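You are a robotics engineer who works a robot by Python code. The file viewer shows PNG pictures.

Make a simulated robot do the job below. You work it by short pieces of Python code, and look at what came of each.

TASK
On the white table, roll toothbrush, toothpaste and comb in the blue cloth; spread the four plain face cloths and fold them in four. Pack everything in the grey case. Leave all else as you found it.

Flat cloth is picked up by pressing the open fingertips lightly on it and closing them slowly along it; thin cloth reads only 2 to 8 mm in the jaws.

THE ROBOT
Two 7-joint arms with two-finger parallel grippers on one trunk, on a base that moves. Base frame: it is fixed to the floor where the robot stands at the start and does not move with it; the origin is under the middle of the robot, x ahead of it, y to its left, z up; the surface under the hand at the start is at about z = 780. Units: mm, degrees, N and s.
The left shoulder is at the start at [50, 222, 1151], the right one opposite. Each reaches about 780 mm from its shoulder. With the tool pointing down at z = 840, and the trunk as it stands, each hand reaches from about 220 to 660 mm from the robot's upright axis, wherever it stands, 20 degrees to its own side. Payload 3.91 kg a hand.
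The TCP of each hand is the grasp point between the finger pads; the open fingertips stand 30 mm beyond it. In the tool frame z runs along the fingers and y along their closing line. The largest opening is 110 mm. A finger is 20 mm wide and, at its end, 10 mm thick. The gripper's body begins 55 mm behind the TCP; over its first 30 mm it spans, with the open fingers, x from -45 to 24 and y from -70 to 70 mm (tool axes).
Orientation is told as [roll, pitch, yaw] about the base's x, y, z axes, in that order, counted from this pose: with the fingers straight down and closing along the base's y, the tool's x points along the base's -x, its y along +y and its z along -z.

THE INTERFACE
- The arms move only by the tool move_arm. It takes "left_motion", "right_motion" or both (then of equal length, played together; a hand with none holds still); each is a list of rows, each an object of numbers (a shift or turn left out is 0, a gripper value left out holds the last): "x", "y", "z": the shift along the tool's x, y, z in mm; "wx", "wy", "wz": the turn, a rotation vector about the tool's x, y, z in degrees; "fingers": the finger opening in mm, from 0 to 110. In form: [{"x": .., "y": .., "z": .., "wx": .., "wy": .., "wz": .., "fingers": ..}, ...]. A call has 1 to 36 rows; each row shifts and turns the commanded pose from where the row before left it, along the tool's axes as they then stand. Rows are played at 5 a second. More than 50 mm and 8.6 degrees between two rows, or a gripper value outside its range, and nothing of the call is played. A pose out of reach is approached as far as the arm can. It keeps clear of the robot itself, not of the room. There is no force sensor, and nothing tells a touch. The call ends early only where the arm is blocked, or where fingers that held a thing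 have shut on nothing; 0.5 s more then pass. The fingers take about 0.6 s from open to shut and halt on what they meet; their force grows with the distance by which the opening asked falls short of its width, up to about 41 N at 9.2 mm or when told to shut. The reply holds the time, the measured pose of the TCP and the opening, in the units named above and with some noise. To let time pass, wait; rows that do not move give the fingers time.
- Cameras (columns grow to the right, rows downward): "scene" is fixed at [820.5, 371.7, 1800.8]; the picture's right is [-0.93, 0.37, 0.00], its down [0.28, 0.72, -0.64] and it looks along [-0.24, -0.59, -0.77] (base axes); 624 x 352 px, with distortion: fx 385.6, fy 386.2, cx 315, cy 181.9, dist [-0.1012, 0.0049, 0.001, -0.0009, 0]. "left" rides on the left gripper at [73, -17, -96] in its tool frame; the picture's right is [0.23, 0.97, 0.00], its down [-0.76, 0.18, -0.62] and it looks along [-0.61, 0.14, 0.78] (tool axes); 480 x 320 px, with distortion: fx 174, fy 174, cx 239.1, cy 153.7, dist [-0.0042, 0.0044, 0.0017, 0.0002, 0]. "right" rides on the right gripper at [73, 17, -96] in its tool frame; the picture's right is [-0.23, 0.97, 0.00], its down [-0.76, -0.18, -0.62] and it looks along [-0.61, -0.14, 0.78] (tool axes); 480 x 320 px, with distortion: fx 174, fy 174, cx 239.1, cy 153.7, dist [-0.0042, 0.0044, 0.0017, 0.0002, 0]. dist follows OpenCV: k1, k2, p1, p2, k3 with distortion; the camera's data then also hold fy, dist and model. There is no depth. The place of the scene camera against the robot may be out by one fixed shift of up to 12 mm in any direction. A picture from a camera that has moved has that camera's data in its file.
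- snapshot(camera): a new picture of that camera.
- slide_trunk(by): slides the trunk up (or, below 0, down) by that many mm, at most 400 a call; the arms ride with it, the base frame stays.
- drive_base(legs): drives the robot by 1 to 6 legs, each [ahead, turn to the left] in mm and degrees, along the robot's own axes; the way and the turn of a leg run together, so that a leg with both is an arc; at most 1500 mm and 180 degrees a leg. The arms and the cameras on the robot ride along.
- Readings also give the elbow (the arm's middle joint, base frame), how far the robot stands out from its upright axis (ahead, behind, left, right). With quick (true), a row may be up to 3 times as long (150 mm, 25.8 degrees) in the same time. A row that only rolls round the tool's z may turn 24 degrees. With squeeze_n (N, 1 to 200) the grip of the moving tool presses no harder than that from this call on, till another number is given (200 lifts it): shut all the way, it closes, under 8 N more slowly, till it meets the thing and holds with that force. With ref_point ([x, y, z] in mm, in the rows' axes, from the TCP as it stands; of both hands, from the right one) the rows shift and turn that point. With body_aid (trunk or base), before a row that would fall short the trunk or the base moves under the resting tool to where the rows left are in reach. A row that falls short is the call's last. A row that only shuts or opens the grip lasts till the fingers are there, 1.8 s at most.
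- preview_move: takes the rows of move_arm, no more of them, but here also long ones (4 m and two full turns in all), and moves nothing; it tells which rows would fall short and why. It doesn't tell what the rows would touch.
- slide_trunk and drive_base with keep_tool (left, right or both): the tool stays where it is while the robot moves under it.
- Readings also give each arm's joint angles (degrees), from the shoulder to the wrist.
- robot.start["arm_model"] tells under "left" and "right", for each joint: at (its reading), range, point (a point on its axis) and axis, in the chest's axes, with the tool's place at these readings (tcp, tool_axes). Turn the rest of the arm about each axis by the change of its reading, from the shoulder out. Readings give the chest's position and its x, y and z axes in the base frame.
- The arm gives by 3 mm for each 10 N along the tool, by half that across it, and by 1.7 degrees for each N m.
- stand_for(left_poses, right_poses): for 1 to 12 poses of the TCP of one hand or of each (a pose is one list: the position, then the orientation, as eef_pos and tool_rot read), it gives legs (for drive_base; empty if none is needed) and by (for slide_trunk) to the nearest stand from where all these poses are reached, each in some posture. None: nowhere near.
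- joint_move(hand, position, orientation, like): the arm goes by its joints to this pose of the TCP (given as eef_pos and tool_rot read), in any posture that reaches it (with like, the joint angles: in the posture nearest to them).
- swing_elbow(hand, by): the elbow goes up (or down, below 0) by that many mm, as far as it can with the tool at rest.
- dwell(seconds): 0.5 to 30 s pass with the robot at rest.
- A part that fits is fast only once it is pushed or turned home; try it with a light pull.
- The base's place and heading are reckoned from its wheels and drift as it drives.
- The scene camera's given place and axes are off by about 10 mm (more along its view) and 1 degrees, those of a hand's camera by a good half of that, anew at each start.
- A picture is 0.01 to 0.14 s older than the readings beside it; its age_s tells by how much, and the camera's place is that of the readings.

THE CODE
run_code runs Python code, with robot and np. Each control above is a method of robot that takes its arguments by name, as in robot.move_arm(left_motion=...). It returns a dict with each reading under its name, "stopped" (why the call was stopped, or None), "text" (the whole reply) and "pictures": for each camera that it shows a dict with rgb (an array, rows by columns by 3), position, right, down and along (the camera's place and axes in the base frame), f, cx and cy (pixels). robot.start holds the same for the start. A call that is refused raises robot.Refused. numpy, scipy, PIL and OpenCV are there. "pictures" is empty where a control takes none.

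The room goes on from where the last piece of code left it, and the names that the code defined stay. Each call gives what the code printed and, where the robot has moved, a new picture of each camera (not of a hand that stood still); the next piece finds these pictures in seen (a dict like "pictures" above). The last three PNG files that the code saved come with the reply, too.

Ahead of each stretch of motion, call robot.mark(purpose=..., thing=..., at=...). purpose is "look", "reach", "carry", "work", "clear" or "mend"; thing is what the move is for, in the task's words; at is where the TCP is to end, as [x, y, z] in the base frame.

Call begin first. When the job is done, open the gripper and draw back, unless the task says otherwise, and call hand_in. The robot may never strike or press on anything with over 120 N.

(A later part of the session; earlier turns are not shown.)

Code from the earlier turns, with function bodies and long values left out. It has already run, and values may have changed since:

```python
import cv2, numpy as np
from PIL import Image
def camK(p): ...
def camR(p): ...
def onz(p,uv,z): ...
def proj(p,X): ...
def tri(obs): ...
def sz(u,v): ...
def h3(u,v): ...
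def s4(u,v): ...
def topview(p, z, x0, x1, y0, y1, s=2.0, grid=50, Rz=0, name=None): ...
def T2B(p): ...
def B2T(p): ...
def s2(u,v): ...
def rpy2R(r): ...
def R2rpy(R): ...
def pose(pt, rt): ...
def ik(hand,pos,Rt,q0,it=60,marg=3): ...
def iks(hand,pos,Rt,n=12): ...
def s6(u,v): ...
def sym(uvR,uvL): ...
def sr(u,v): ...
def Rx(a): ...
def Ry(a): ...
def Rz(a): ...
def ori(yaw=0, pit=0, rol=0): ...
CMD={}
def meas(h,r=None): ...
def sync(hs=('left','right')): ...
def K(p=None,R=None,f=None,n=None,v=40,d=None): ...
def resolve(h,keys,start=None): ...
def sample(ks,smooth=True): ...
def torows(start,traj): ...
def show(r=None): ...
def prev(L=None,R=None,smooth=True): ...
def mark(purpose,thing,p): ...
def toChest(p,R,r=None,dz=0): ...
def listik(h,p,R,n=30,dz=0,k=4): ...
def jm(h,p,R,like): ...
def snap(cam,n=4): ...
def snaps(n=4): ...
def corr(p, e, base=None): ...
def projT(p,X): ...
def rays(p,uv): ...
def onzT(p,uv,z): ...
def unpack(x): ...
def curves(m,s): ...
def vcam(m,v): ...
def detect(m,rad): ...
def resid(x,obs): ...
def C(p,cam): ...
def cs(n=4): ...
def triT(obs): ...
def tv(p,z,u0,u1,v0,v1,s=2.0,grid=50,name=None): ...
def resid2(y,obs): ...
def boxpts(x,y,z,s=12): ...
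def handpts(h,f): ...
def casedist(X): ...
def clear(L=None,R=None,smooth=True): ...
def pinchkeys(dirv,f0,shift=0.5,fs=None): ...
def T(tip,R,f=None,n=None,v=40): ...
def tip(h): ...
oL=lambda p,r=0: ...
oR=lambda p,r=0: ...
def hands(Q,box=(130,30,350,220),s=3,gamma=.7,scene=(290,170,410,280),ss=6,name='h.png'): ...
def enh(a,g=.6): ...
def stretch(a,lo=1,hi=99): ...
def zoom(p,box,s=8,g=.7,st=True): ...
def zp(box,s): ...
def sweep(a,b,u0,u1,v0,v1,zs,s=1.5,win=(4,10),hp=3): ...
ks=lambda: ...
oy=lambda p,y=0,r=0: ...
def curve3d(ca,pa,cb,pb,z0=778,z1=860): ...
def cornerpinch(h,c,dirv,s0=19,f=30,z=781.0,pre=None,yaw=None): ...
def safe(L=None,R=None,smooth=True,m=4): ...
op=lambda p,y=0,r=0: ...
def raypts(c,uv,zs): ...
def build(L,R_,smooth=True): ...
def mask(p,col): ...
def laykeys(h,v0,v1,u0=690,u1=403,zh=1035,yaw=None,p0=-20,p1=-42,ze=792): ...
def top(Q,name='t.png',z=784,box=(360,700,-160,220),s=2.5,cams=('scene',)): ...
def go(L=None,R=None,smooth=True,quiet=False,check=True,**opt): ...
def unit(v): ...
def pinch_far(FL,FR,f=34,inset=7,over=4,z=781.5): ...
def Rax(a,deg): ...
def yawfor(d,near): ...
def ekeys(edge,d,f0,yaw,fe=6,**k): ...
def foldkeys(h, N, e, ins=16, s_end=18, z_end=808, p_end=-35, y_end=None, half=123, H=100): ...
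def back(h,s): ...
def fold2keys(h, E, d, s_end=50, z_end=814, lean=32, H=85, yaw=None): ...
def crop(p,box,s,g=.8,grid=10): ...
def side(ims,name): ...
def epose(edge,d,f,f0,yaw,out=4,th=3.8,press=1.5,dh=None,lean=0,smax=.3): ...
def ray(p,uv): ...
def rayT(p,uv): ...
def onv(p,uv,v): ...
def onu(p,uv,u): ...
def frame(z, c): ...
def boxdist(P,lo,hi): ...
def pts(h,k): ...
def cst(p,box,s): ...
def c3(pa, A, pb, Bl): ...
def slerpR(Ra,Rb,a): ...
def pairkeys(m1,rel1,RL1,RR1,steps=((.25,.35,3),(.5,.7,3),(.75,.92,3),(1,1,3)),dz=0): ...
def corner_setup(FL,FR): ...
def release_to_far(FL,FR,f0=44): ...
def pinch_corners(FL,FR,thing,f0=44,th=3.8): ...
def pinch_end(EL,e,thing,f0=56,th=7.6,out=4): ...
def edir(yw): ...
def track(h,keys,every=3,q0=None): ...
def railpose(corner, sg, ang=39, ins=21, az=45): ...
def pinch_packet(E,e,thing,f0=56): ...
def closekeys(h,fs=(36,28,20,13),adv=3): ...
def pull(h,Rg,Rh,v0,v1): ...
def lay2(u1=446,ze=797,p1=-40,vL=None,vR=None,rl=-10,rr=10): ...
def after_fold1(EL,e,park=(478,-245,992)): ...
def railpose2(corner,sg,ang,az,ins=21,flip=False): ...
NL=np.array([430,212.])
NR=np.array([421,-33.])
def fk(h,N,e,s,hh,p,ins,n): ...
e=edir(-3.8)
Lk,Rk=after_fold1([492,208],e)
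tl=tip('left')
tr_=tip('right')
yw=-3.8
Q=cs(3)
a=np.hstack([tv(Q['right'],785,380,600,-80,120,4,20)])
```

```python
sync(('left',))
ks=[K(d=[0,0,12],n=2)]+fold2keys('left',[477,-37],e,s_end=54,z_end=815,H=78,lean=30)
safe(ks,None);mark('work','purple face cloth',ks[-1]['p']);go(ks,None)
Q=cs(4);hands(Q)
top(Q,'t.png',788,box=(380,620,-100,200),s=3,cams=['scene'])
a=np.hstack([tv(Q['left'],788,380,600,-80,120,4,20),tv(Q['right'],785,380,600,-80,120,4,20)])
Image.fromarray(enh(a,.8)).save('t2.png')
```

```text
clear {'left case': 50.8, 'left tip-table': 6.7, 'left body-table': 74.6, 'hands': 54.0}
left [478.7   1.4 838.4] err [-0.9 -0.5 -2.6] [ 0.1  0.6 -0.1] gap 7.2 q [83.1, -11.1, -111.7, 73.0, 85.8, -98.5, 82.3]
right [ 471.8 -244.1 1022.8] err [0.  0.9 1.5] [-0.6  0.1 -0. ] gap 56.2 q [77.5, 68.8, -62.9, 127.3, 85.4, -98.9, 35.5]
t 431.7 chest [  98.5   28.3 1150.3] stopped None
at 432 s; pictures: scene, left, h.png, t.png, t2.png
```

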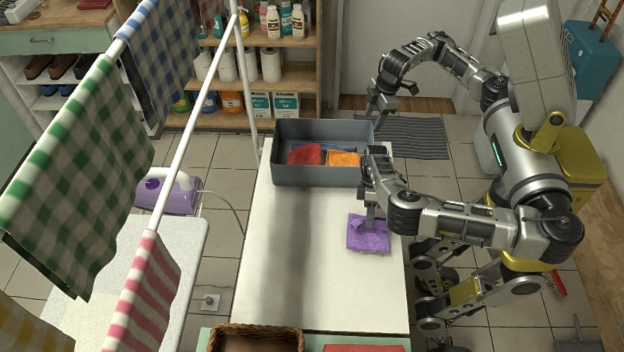

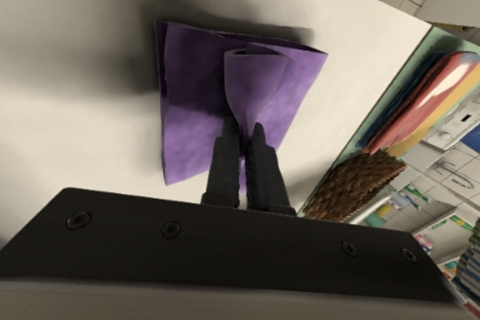

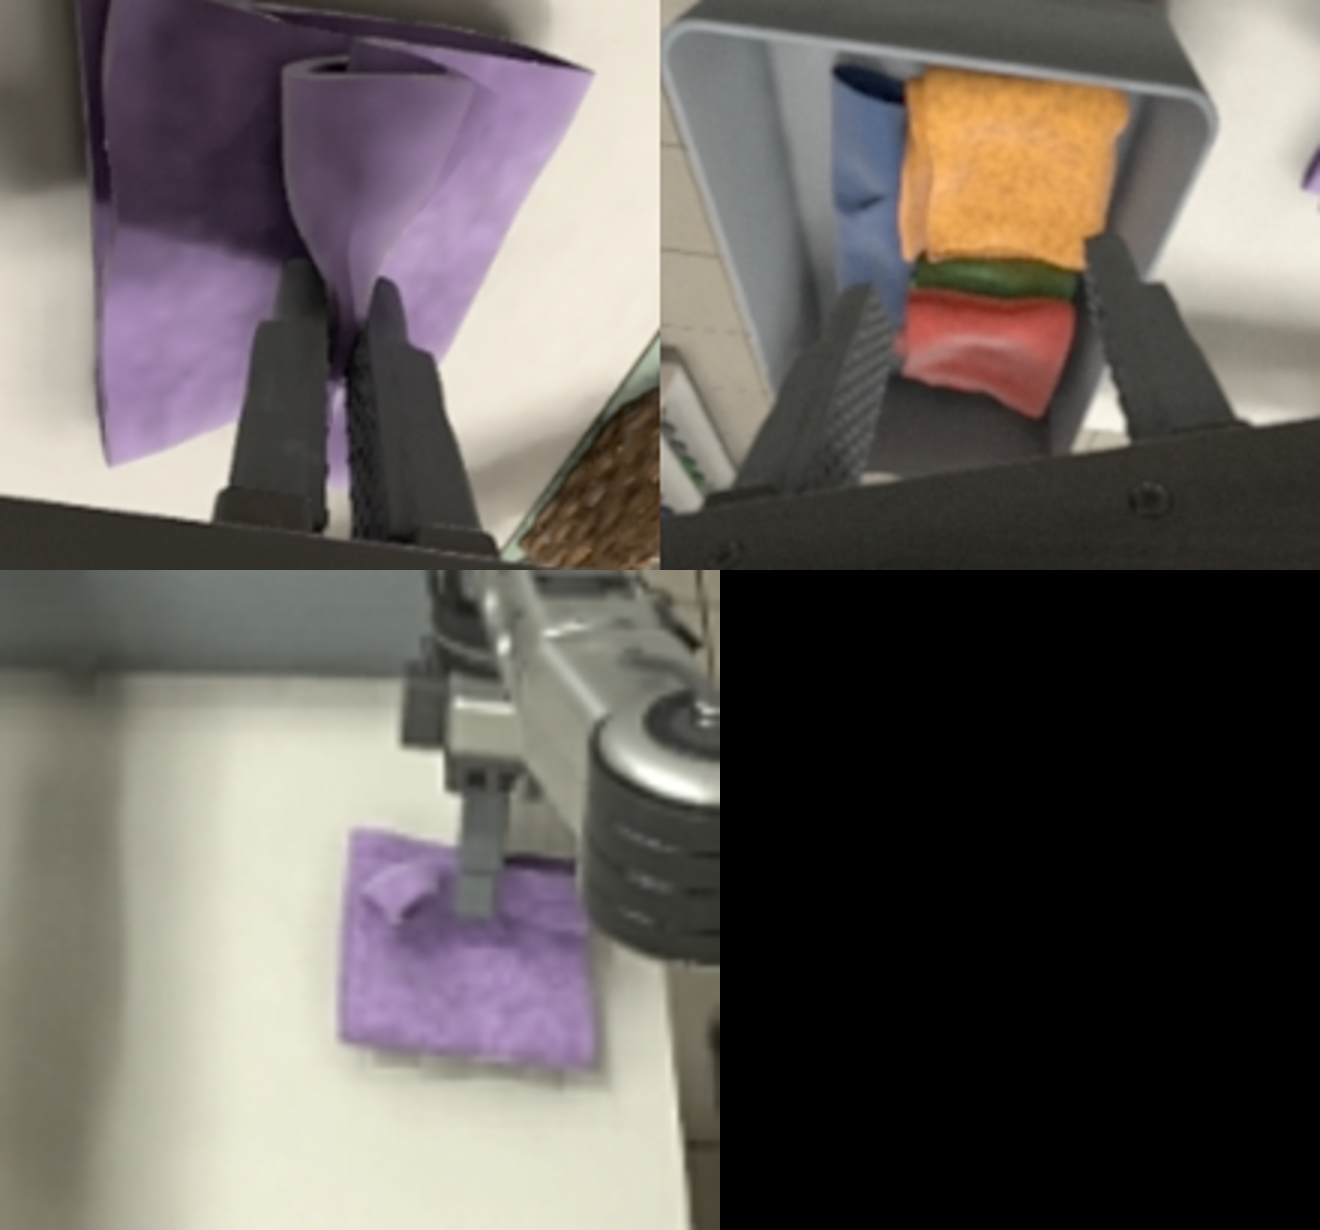

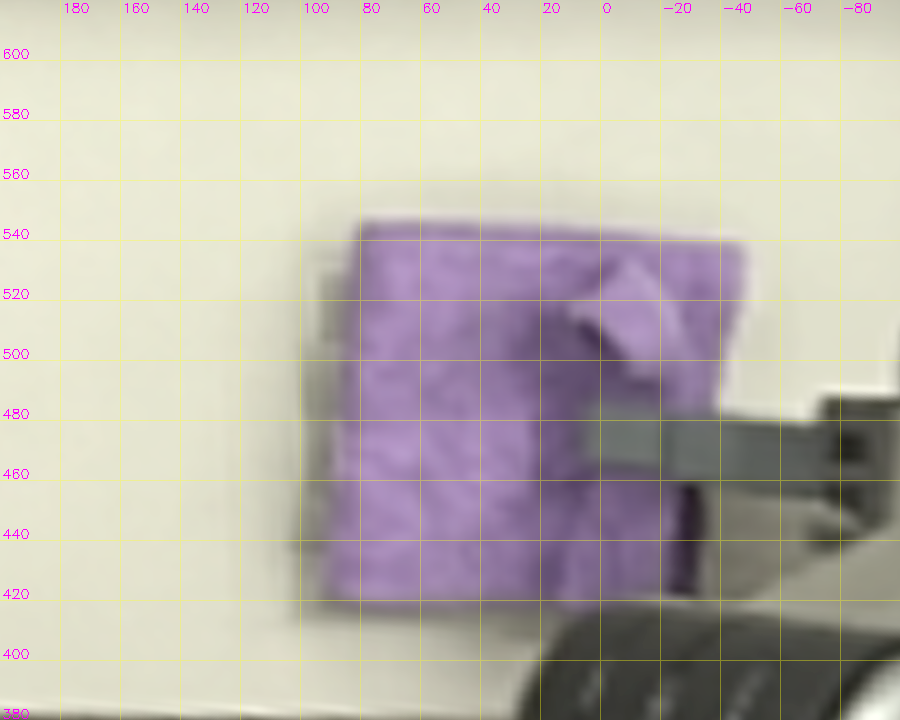

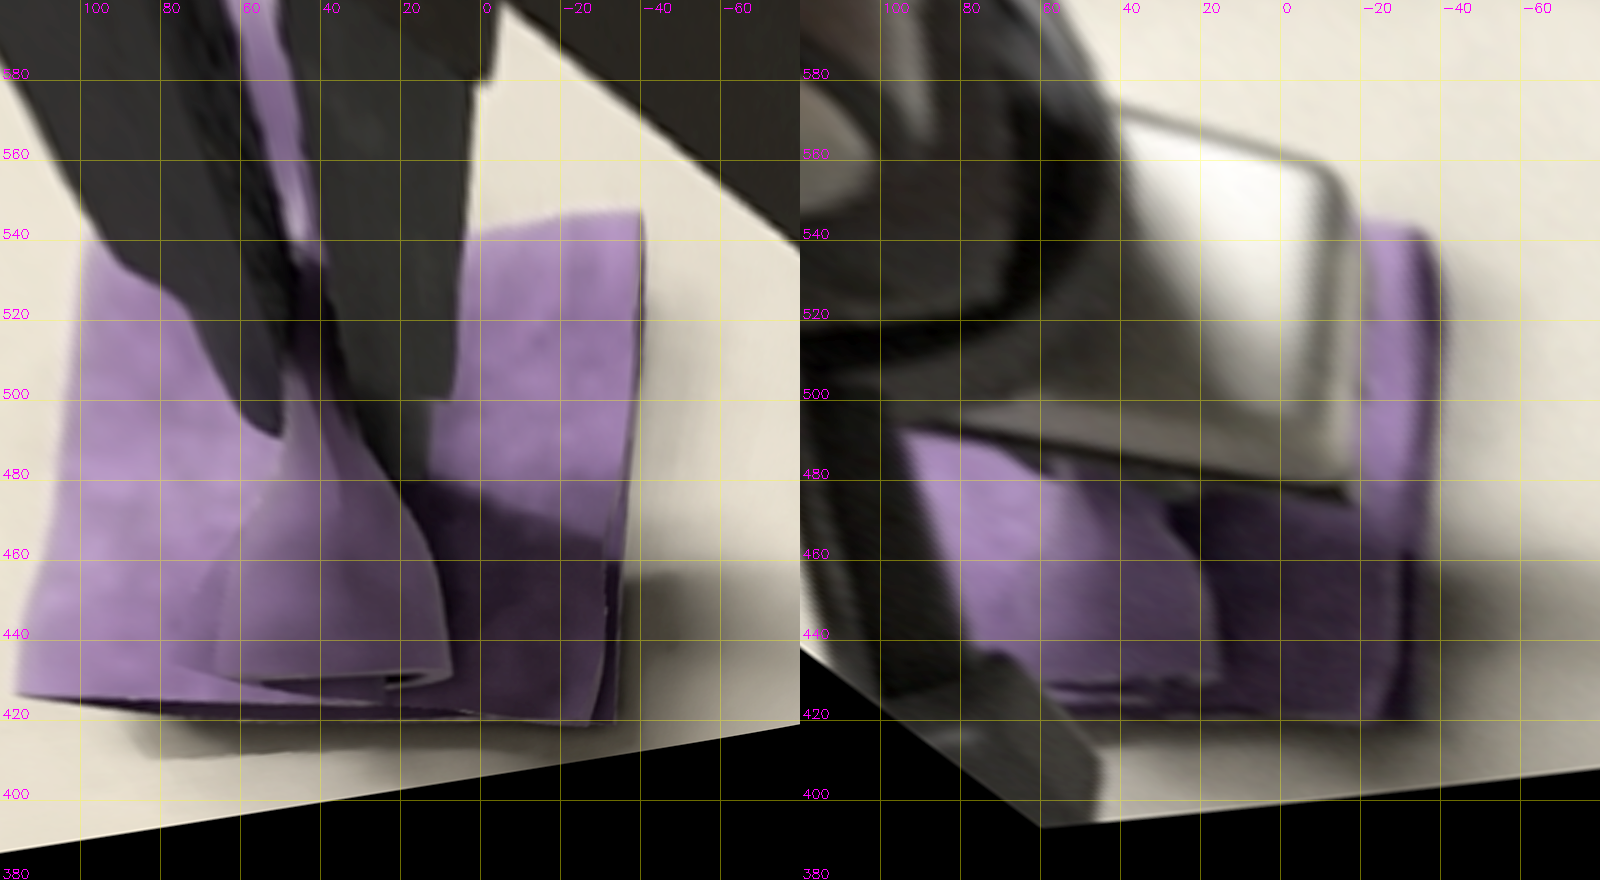

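```python
sync(('left',))
ks=[K(d=[0,-6,-1],n=1),K(d=[0,-3,1],f=24,n=3),K(d=[-2,-28,2],n=3),K(d=back('left',26)+[0,0,14],f=34,n=3)]
safe(ks,None);prev(ks,None)
```

```text
clear {'left case': 16.1, 'left tip-table': 21.3, 'left body-table': 76.2, 'hands': 7.7}
rows 10 max step 17.4
every row is in reach
at 432 s; pictures: scene
```

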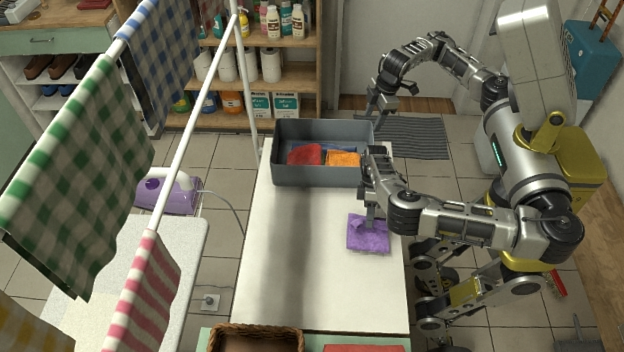

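```python
t0=tip('left');d3=np.array([e[0],e[1],0]);a3=np.cross([0,0,1],d3);R0_=CMD['left'][1]
ks=[K(d=[0,-6,-1],n=1),K(d=[0,-3,1],f=24,n=3),T(t0+[-3,-42,0],Rax(a3,16)@R0_,24,n=4),T(t0+[-2,-46,38],Rax(a3,24)@R0_,34,n=3)]
safe(ks,None);prev(ks,None);print([(k['R']@[0,0,1]).round(2) for k in ks[2:]],(R0_@[0,0,1]).round(2))
```

```text
clear {'left case': 40.8, 'left tip-table': 21.3, 'left body-table': 76.2, 'hands': 43.9}
rows 11 max step 17.8
every row is in reach
[array([ 0.01,  0.24, -0.97]), array([-0.  ,  0.11, -0.99])] [ 0.03  0.5  -0.87]
at 432 s; pictures: scene
```

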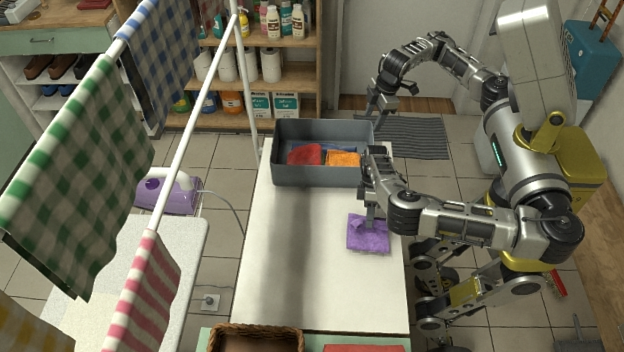

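```python
mark('clear','purple face cloth',ks[-1]['p']);go(ks,None)
Q=cs(4);hands(Q,box=(100,0,340,200))
top(Q,'t.png',790,box=(380,620,-100,200),s=3,cams=['scene'])
a=np.hstack([tv(Q['left'],792,380,600,-80,120,4,20),tv(Q['right'],792,380,600,-80,120,4,20)])
Image.fromarray(enh(a,.8)).save('t2.png')
```

```text
left [478.1 -32.8 880.6] err [0.7 0.  0.3] [ 0.3 -0.4  0.1] gap 33.8 q [86.0, 0.0, -100.8, 86.7, 85.9, -85.3, 84.0]
right [ 471.7 -244.3 1022.6] err [-0.   0.7  1.3] [-0.6  0.2 -0. ] gap 56.2 q [77.5, 68.9, -62.9, 127.3, 85.4, -98.9, 35.5]
t 434.4 chest [  98.5   28.2 1150.3] stopped None
at 434 s; pictures: scene, left, h.png, t.png, t2.png
```

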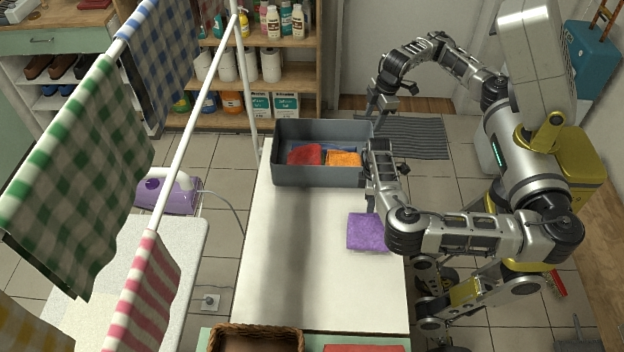

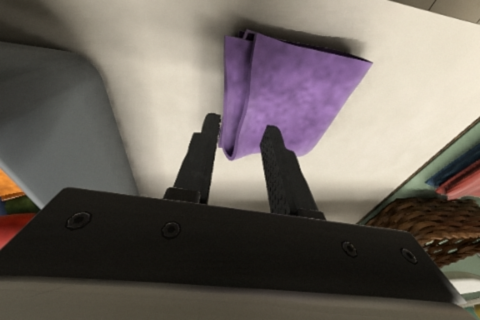

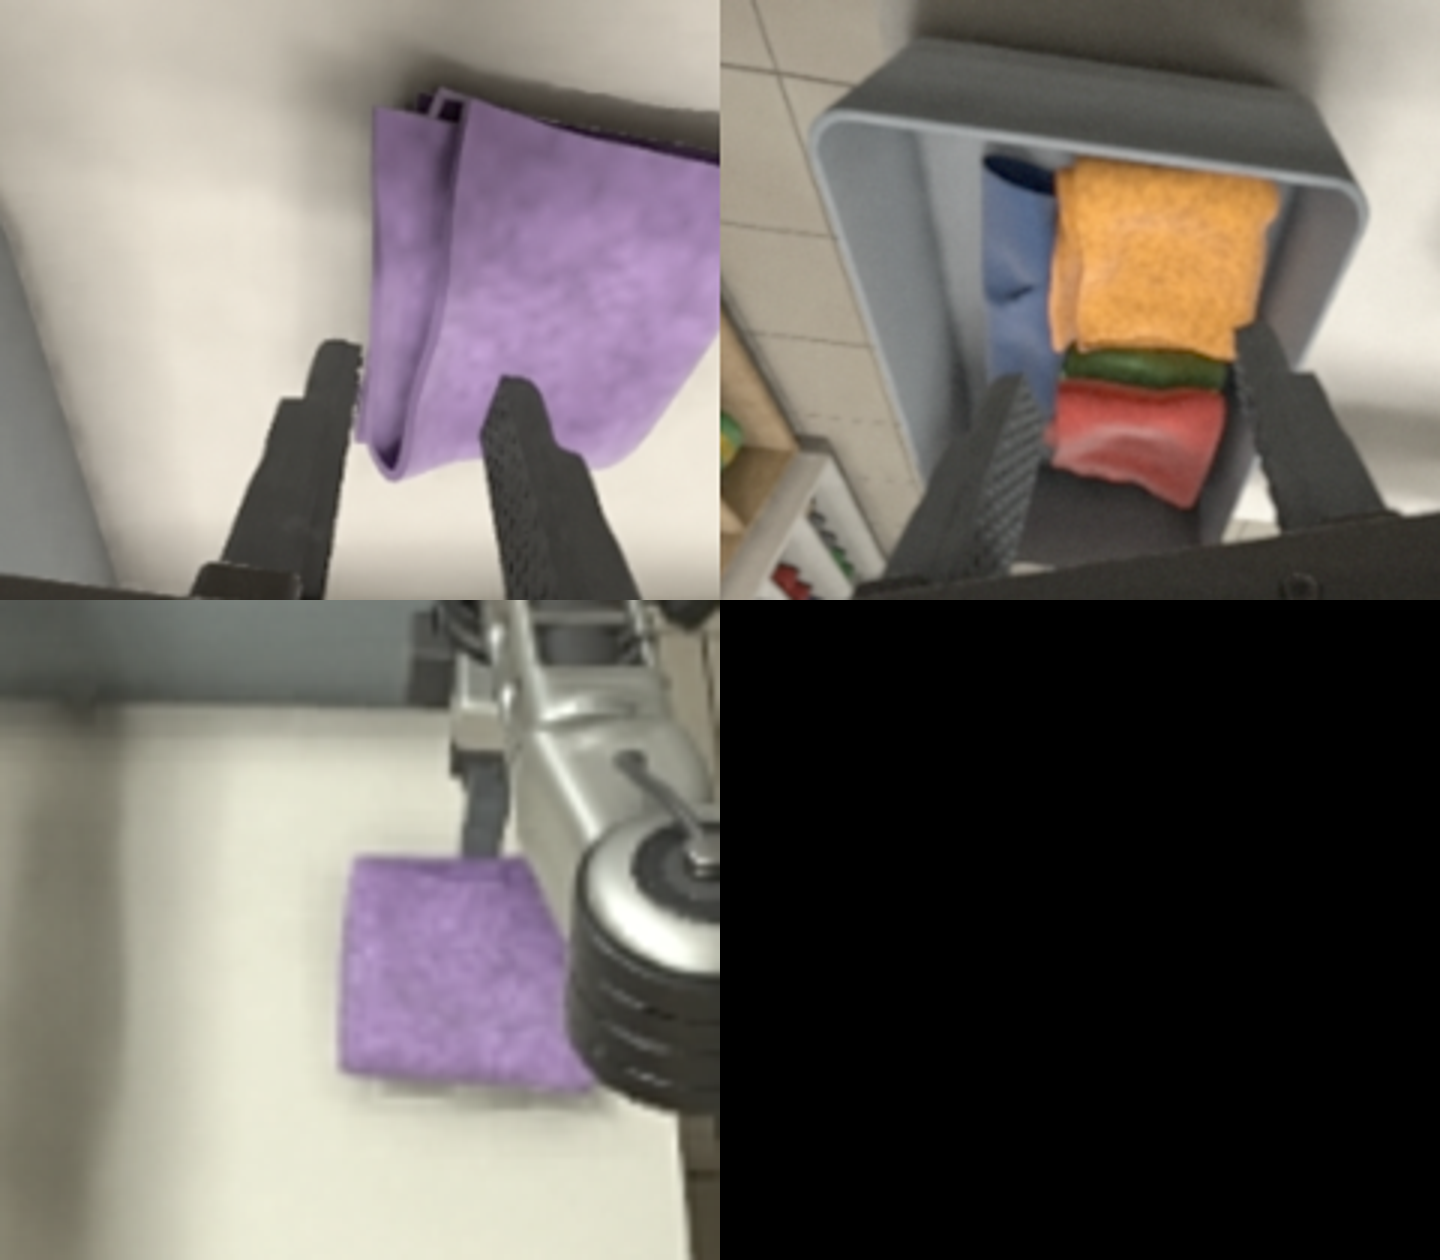

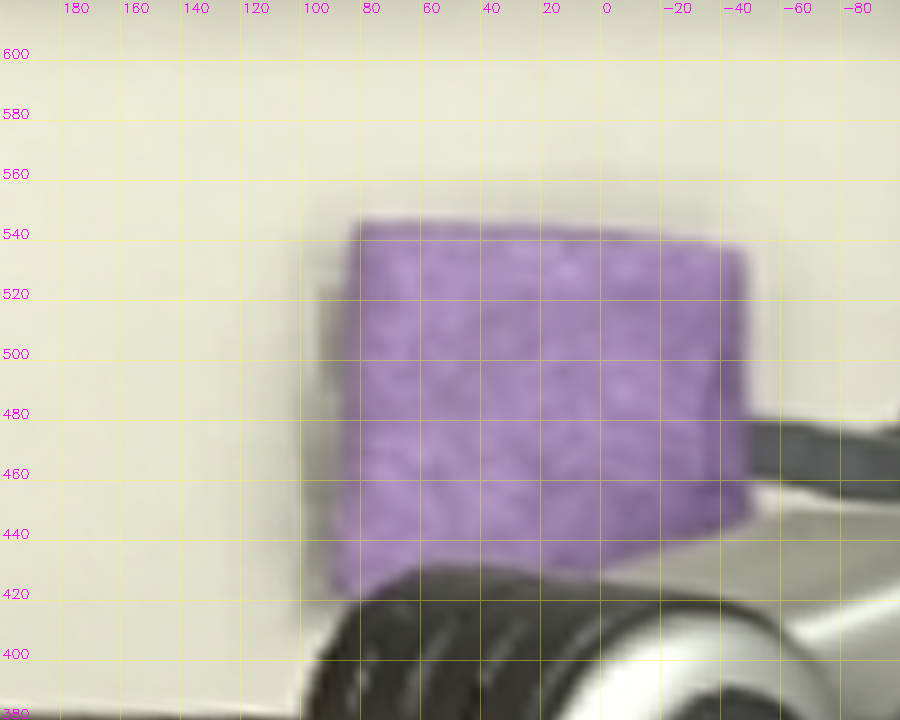

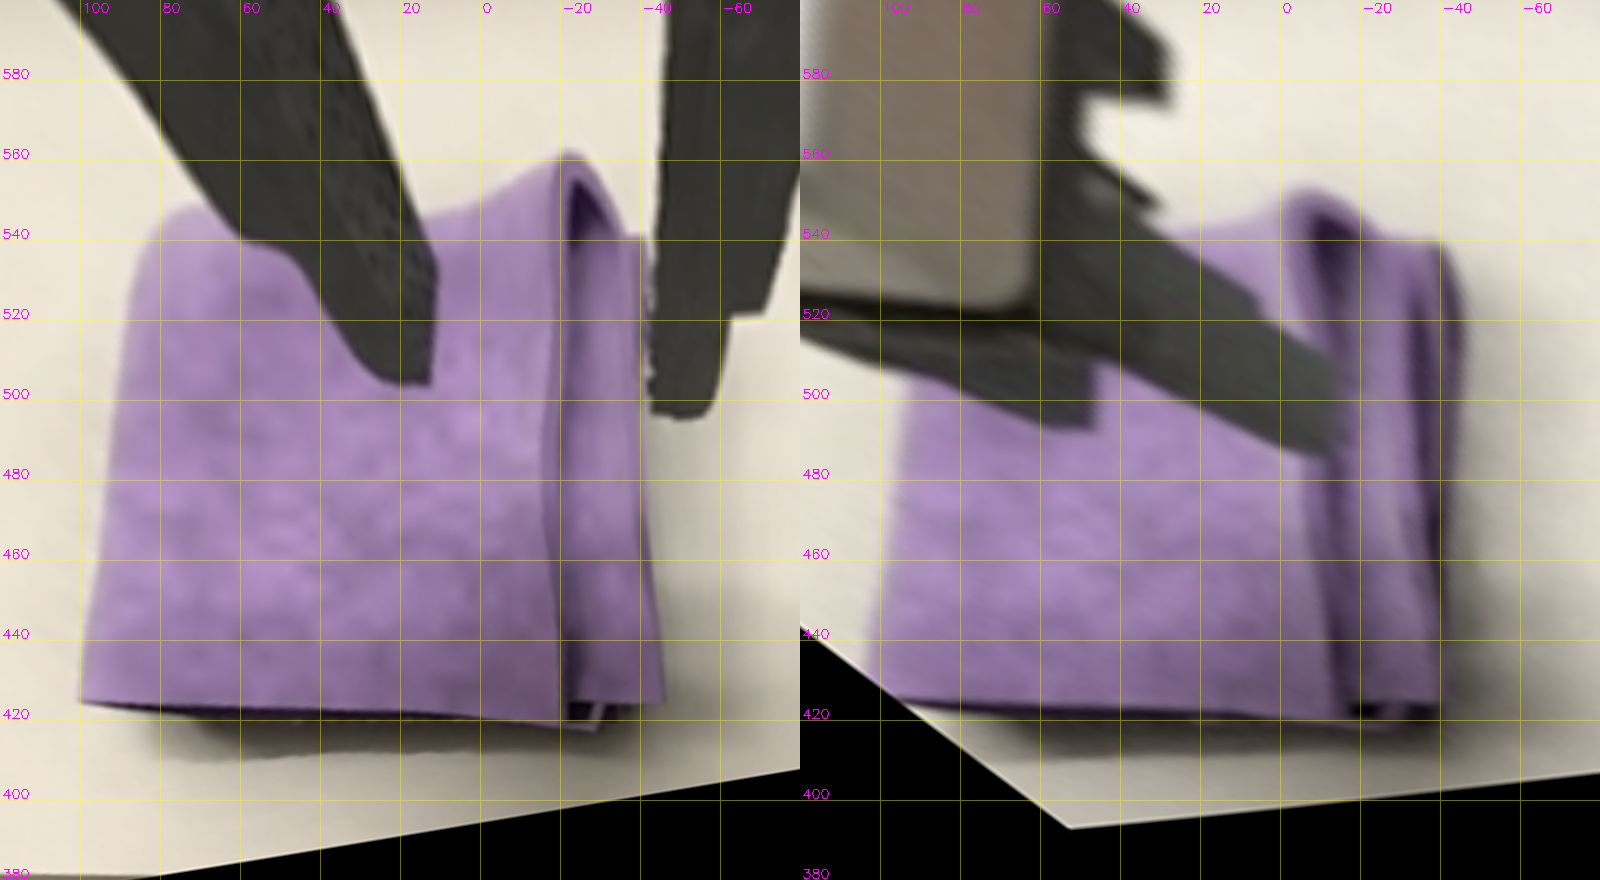

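```python
sync();yaw=-4.;e=edir(yaw);E=np.array([482,88.])
hR,_,_=ekeys(E,e,56,yaw,th=14.6,out=6,fe=16,smax=.45);hR['p']=hR['p']+[0,0,18];hR['n']=7
Lk=[T([495,55,905],op(-6,-8,4),44,n=4),T([550,200,965],op(-10,-14,0),50,n=5),T([590,285,985],op(-12,-20),56,n=5),K(n=5)]
Rk=[K(n=6),T([480,-95,930],op(-8,8,0),56,n=6),hR]
safe(Lk,Rk);prev(Lk,Rk)
```

```text
clear {'left case': 92.3, 'left tip-table': 81.7, 'left body-table': 162.9, 'right case': 44.2, 'right tip-table': 41.0, 'right body-table': 120.0, 'hands': 78.3}
rows 19 max step 37.1
every row is in reach
at 434 s; pictures: scene
```

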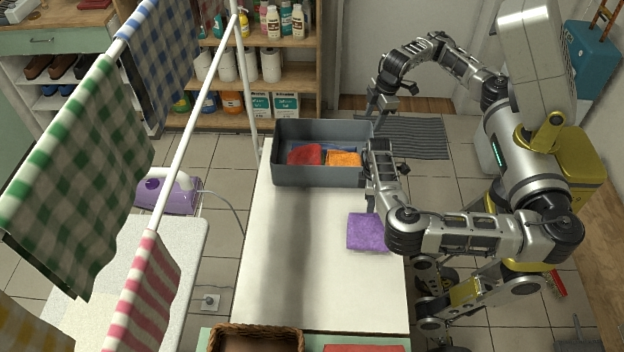

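```python
mark('reach','purple face cloth',hR['p']);go(Lk,Rk)
Q=cs(4)
top(Q,'t.png',790,box=(380,820,-380,200),s=2,cams=['scene'])
a=np.hstack([tv(Q['left'],790,380,600,-80,140,4,20),tv(Q['right'],790,380,600,-80,140,4,20)])
Image.fromarray(enh(a,.8)).save('t2.png')
```

```text
left [ 583.6  284.9 1013. ] err [-0.2 -0.1 -1.3] [-0.1  0.1  0.2] gap 55.8 q [101.1, 55.5, -95.4, 102.3, 88.2, -84.1, 27.6]
right [481.8  72.6 859. ] err [0.9 0.8 0.6] [ 0.2 -0.  -0.2] gap 56.2 q [71.2, -1.2, -88.7, 81.8, 70.5, -101.1, 86.6]
t 438.7 chest [  98.5   28.1 1151.3] stopped None
at 439 s; pictures: scene, right, left, t.png, t2.png
```

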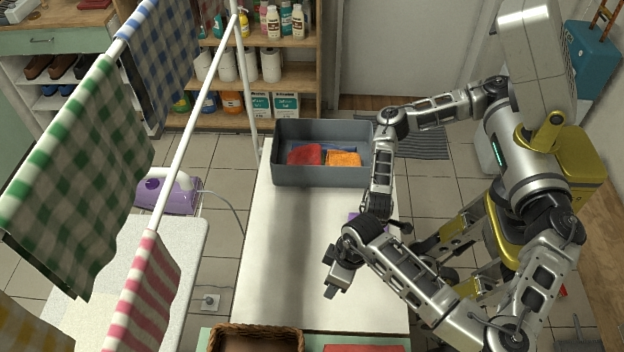

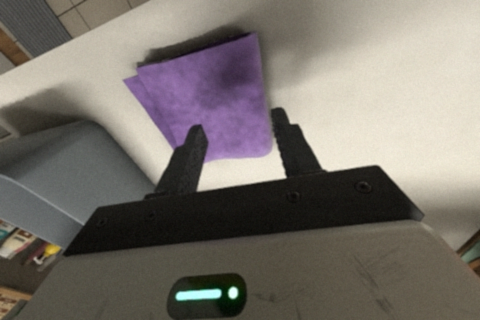

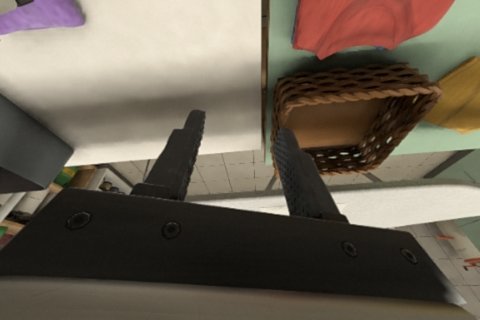

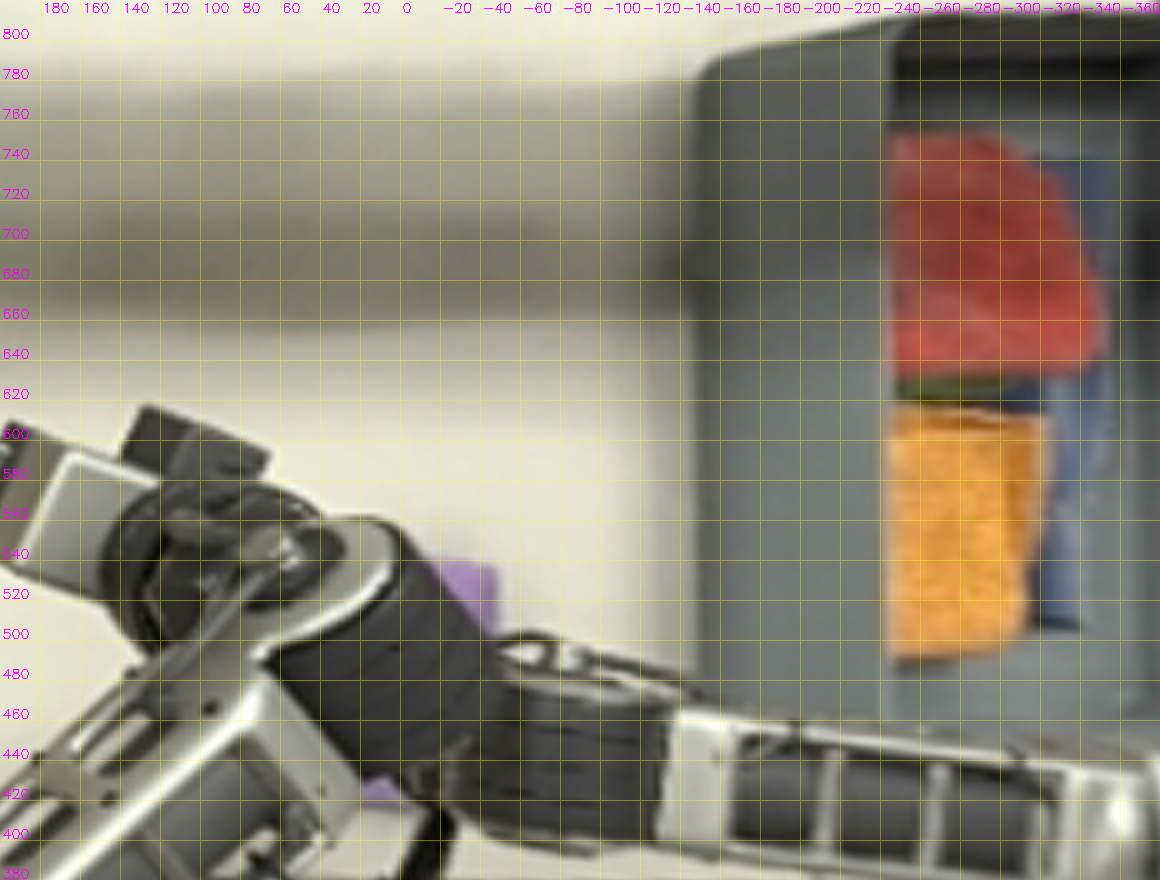

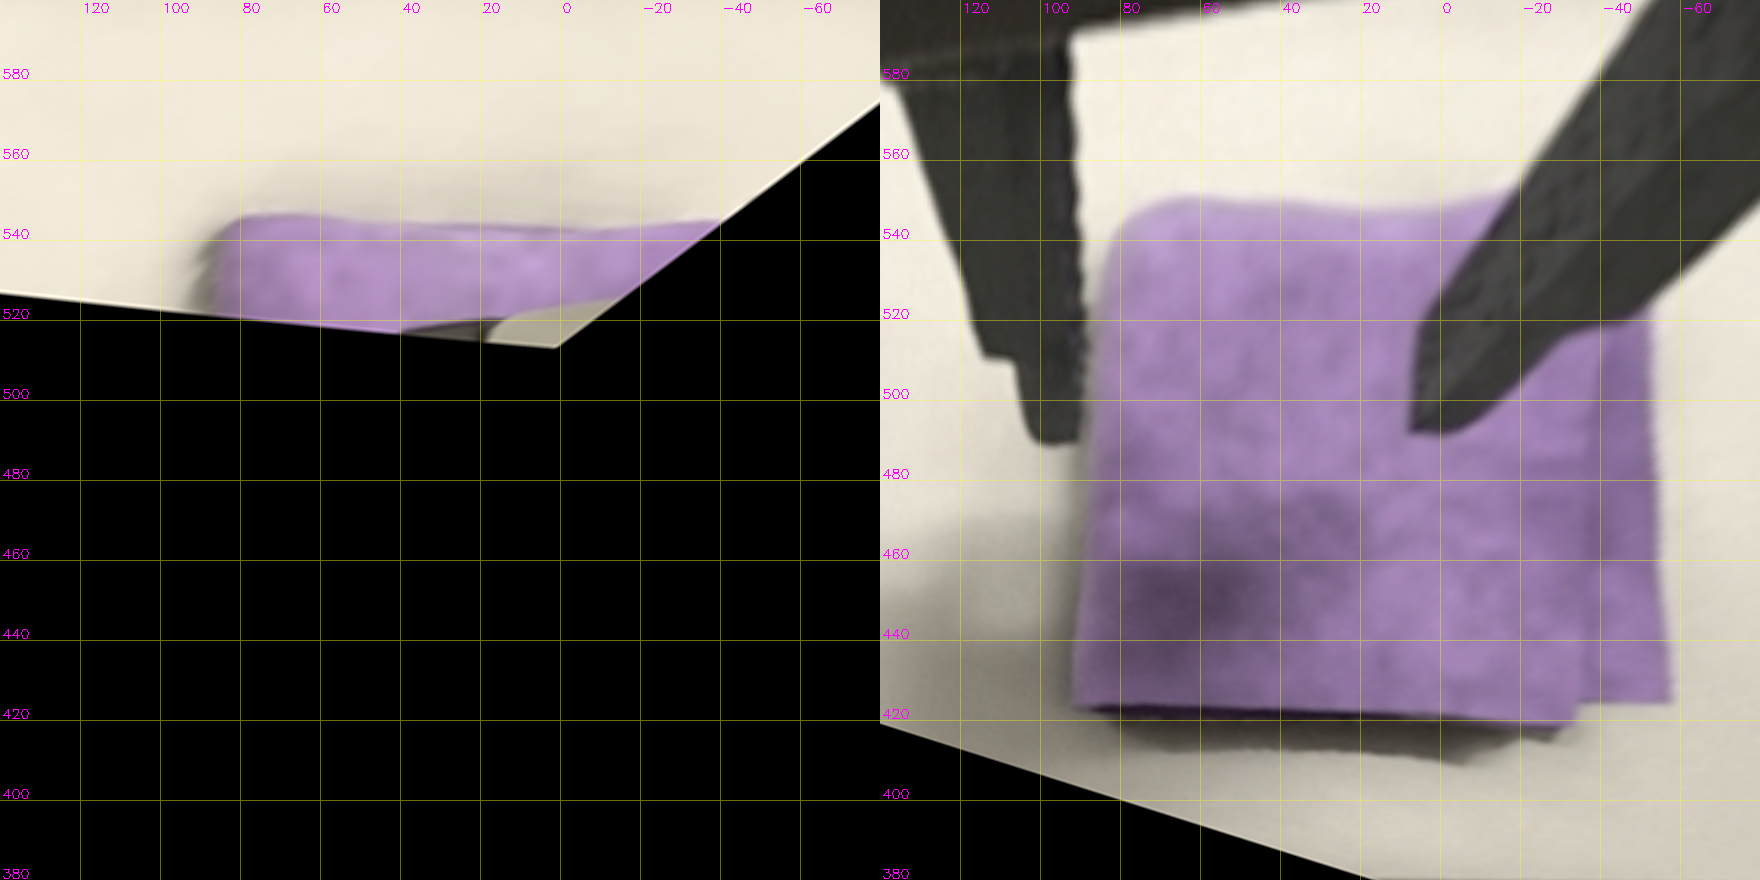

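```python
pinch_packet([482,88.],e,'purple face cloth')
Q=cs(3);hands(Q,box=(100,0,340,200))
```

```text
clear {'right case': 178.6, 'right tip-table': -1.0, 'right body-table': 78.0, 'hands': 78.8}
left [ 583.3  285.3 1013. ] err [-0.4  0.3 -1.3] [-0.1  0.1  0.2] gap 55.8 q [101.2, 55.5, -95.3, 102.3, 88.3, -84.3, 27.6]
right [481.7  71.7 817.4] err [ 0.8 -0.1  1. ] [ 0.1 -0.  -0.1] gap 56.2 q [68.5, -1.6, -92.6, 78.5, 68.2, -96.1, 85.4]
t 439.8 chest [  98.3   28.3 1149.9] stopped None
left [ 583.3  285.4 1012.7] err [-0.5  0.4 -1.6] [-0.1  0.1  0.2] gap 55.8 q [101.2, 55.5, -95.4, 102.3, 88.3, -84.3, 27.6]
right [480.2  58.4 817.7] err [ 0.3 -0.3  1.4] [-0.2  0.   0.2] gap 12.2 q [69.4, -9.0, -97.0, 68.6, 69.2, -106.3, 83.7]
t 442.6 chest [  98.3   28.3 1149.8] stopped None
at 443 s; pictures: scene, right, h.png
```

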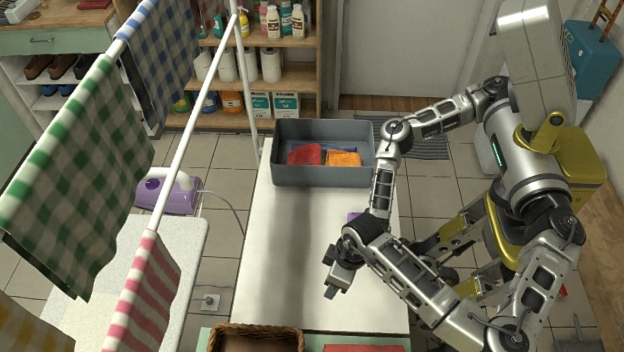

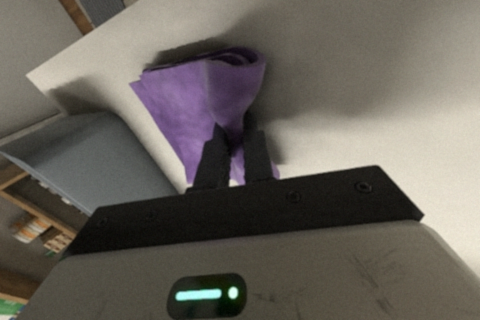

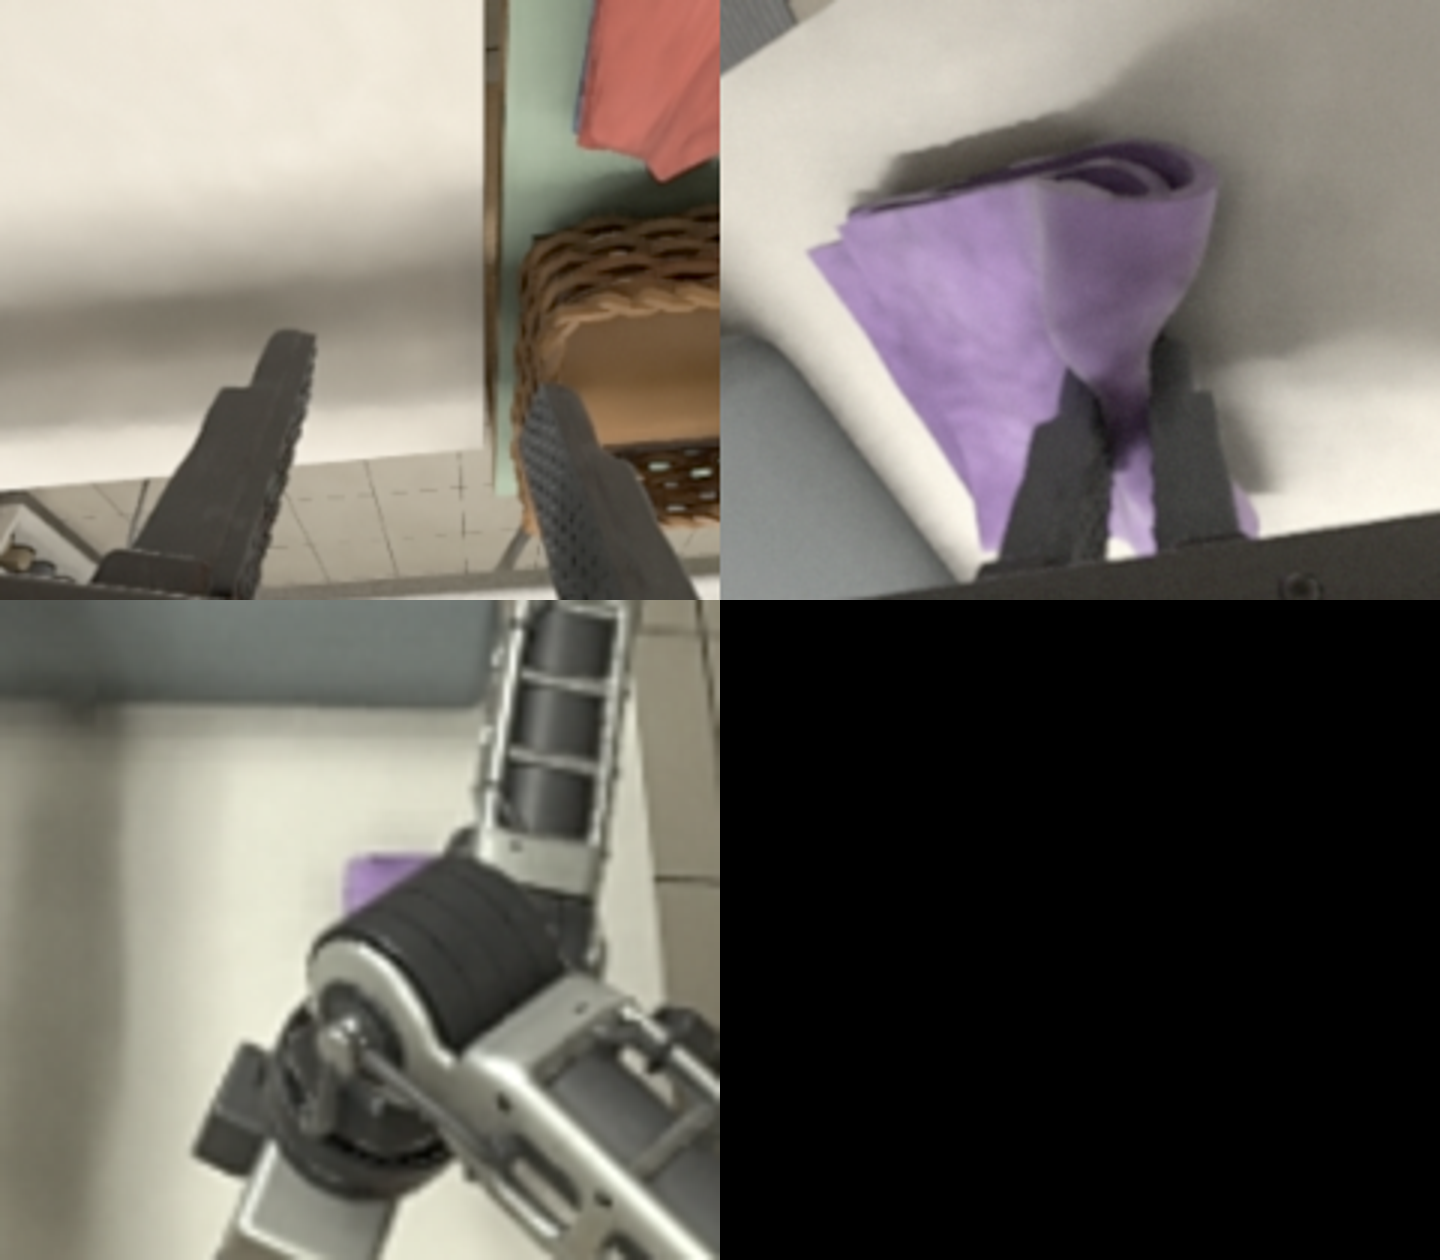

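```python
sync(('right',));print(tip('right'),(CMD['right'][1]@[0,0,1]).round(2))
Rk=[K(d=[0,-4,14],n=2),T([485,14,865],op(-4,4,-24),n=3),T([520,-56,975],op(-16,42,-14),n=5),T([565,-160,1008],op(-28,78,-3),n=5),T([585,-222,995],op(-30,90),n=3)]
safe(None,Rk);prev(None,Rk)
mark('carry','purple face cloth',Rk[-1]['p']);go(None,Rk)
Q=cs(4)
side([crop(Q['scene'],(260,90,400,210),6),crop(Q['right'],(100,0,380,220),3,grid=20)],'h.png')
```

```text
[479.32871471  44.89415849 790.94607411] [-0.03 -0.45 -0.89]
clear {'right case': 109.4, 'right tip-table': 8.6, 'right body-table': 65.9, 'hands': 60.6}
rows 18 max step 30.3
every row is in reach
left [ 583.5  285.4 1012.5] err [-0.3  0.4 -1.8] [-0.1  0.1  0.2] gap 55.8 q [101.1, 55.5, -95.3, 102.3, 88.2, -84.2, 27.6]
right [ 568.9 -222.7 1019.2] err [-1.1 -0.7 -1.8] [ 0.2 -0.1 -0.3] gap 10.4 q [102.1, 62.6, -97.5, 119.5, 70.7, -73.9, -29.9]
t 446.8 chest [  98.5   28.3 1150.6] stopped None
at 447 s; pictures: scene, right, h.png
```

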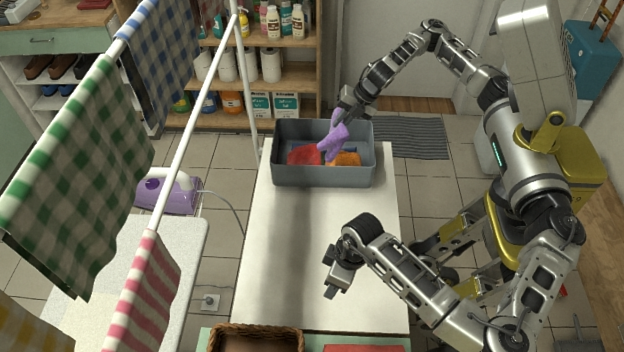

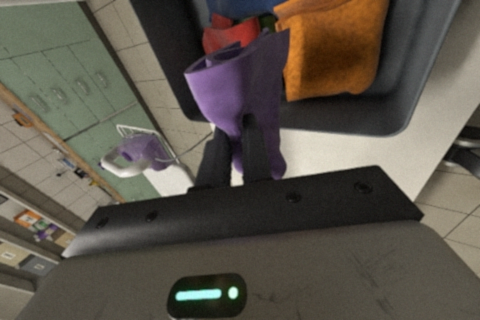

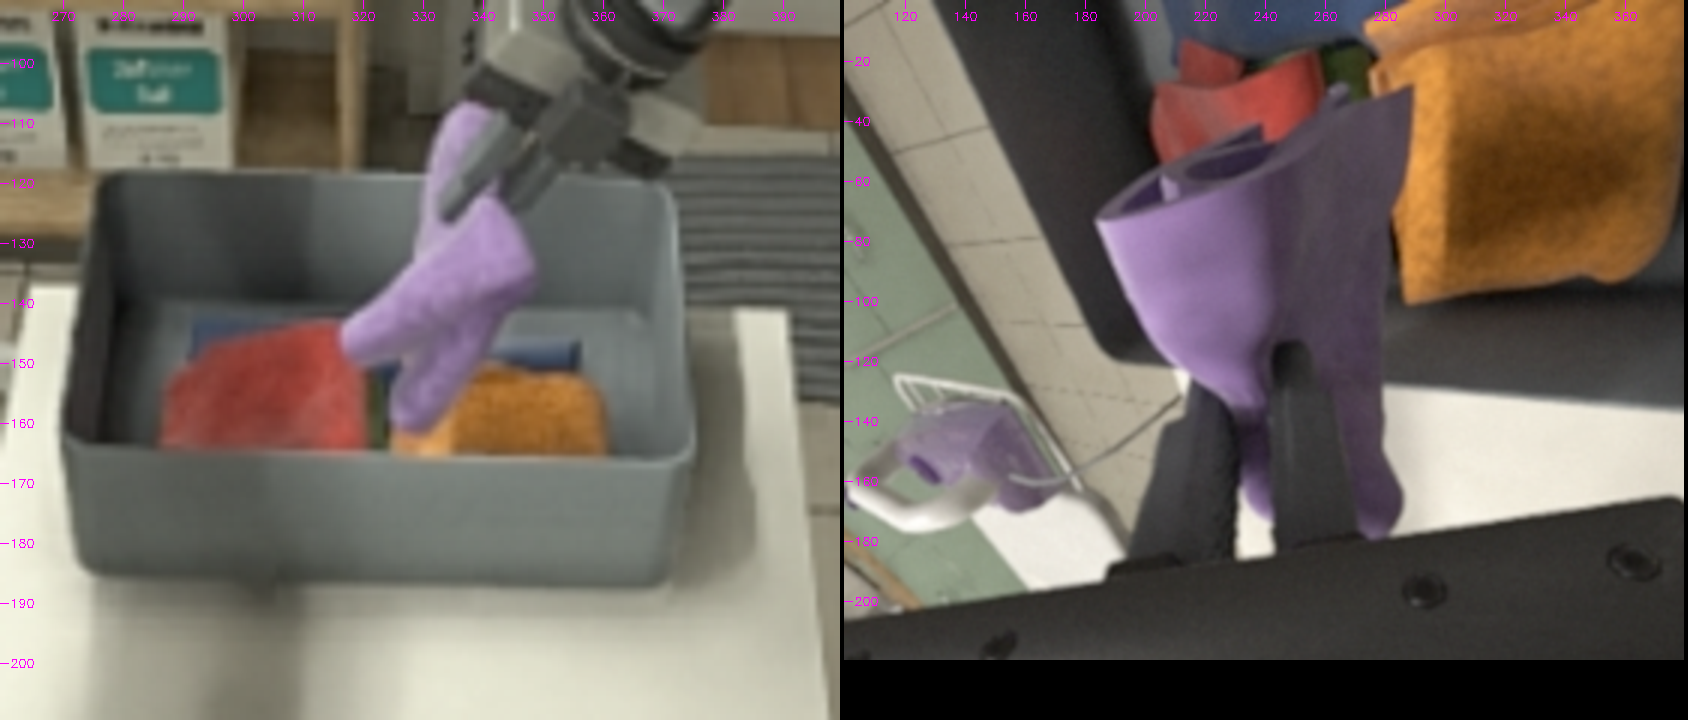

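```python
import cv2
S_=Q['scene'];R_=Q['right']
a=crop(S_,(300,95,365,170),14,grid=5);b=crop(R_,(170,10,310,190),6,grid=10)
cols=[(255,0,0),(0,255,0),(0,255,255),(255,255,0),(255,128,0)]
for uv,c in zip([(185,73),(288,30),(238,42),(265,30),(280,175)],cols):
    cv2.circle(b,(int((uv[0]-170+.5)*6),int((uv[1]-10+.5)*6)),5,c,-1)
    for z in range(860,1030,20):
        X=onzT(R_,np.array([uv],float),z)[0]
        p=np.array(projT(S_,X)).ravel()
        P=(int((p[0]-300+.5)*14),int((p[1]-95+.5)*14));cv2.circle(a,P,3,c,-1);cv2.putText(a,str(z),(P[0]+4,P[1]),0,.35,c,1)
        if z in(880,920,960,1000):print(uv,X.round(0))
side([a,b],'h.png')
```

```text
(185, 73) [ 752. -241.  880.]
(185, 73) [ 705. -251.  920.]
(185, 73) [ 659. -260.  960.]
(185, 73) [ 613. -270. 1000.]
(288, 30) [ 574. -270.  880.]
(288, 30) [ 561. -274.  920.]
(288, 30) [ 547. -279.  960.]
(288, 30) [ 534. -283. 1000.]
(238, 42) [ 637. -269.  880.]
(238, 42) [ 612. -273.  920.]
(238, 42) [ 587. -278.  960.]
(238, 42) [ 562. -283. 1000.]
(265, 30) [ 600. -274.  880.]
(265, 30) [ 582. -278.  920.]
(265, 30) [ 564. -282.  960.]
(265, 30) [ 545. -285. 1000.]
(280, 175) [605. -38. 880.]
(280, 175) [586. -86. 920.]
(280, 175) [ 567. -133.  960.]
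(280, 175) [ 548. -181. 1000.]
at 447 s; pictures: h.png
```

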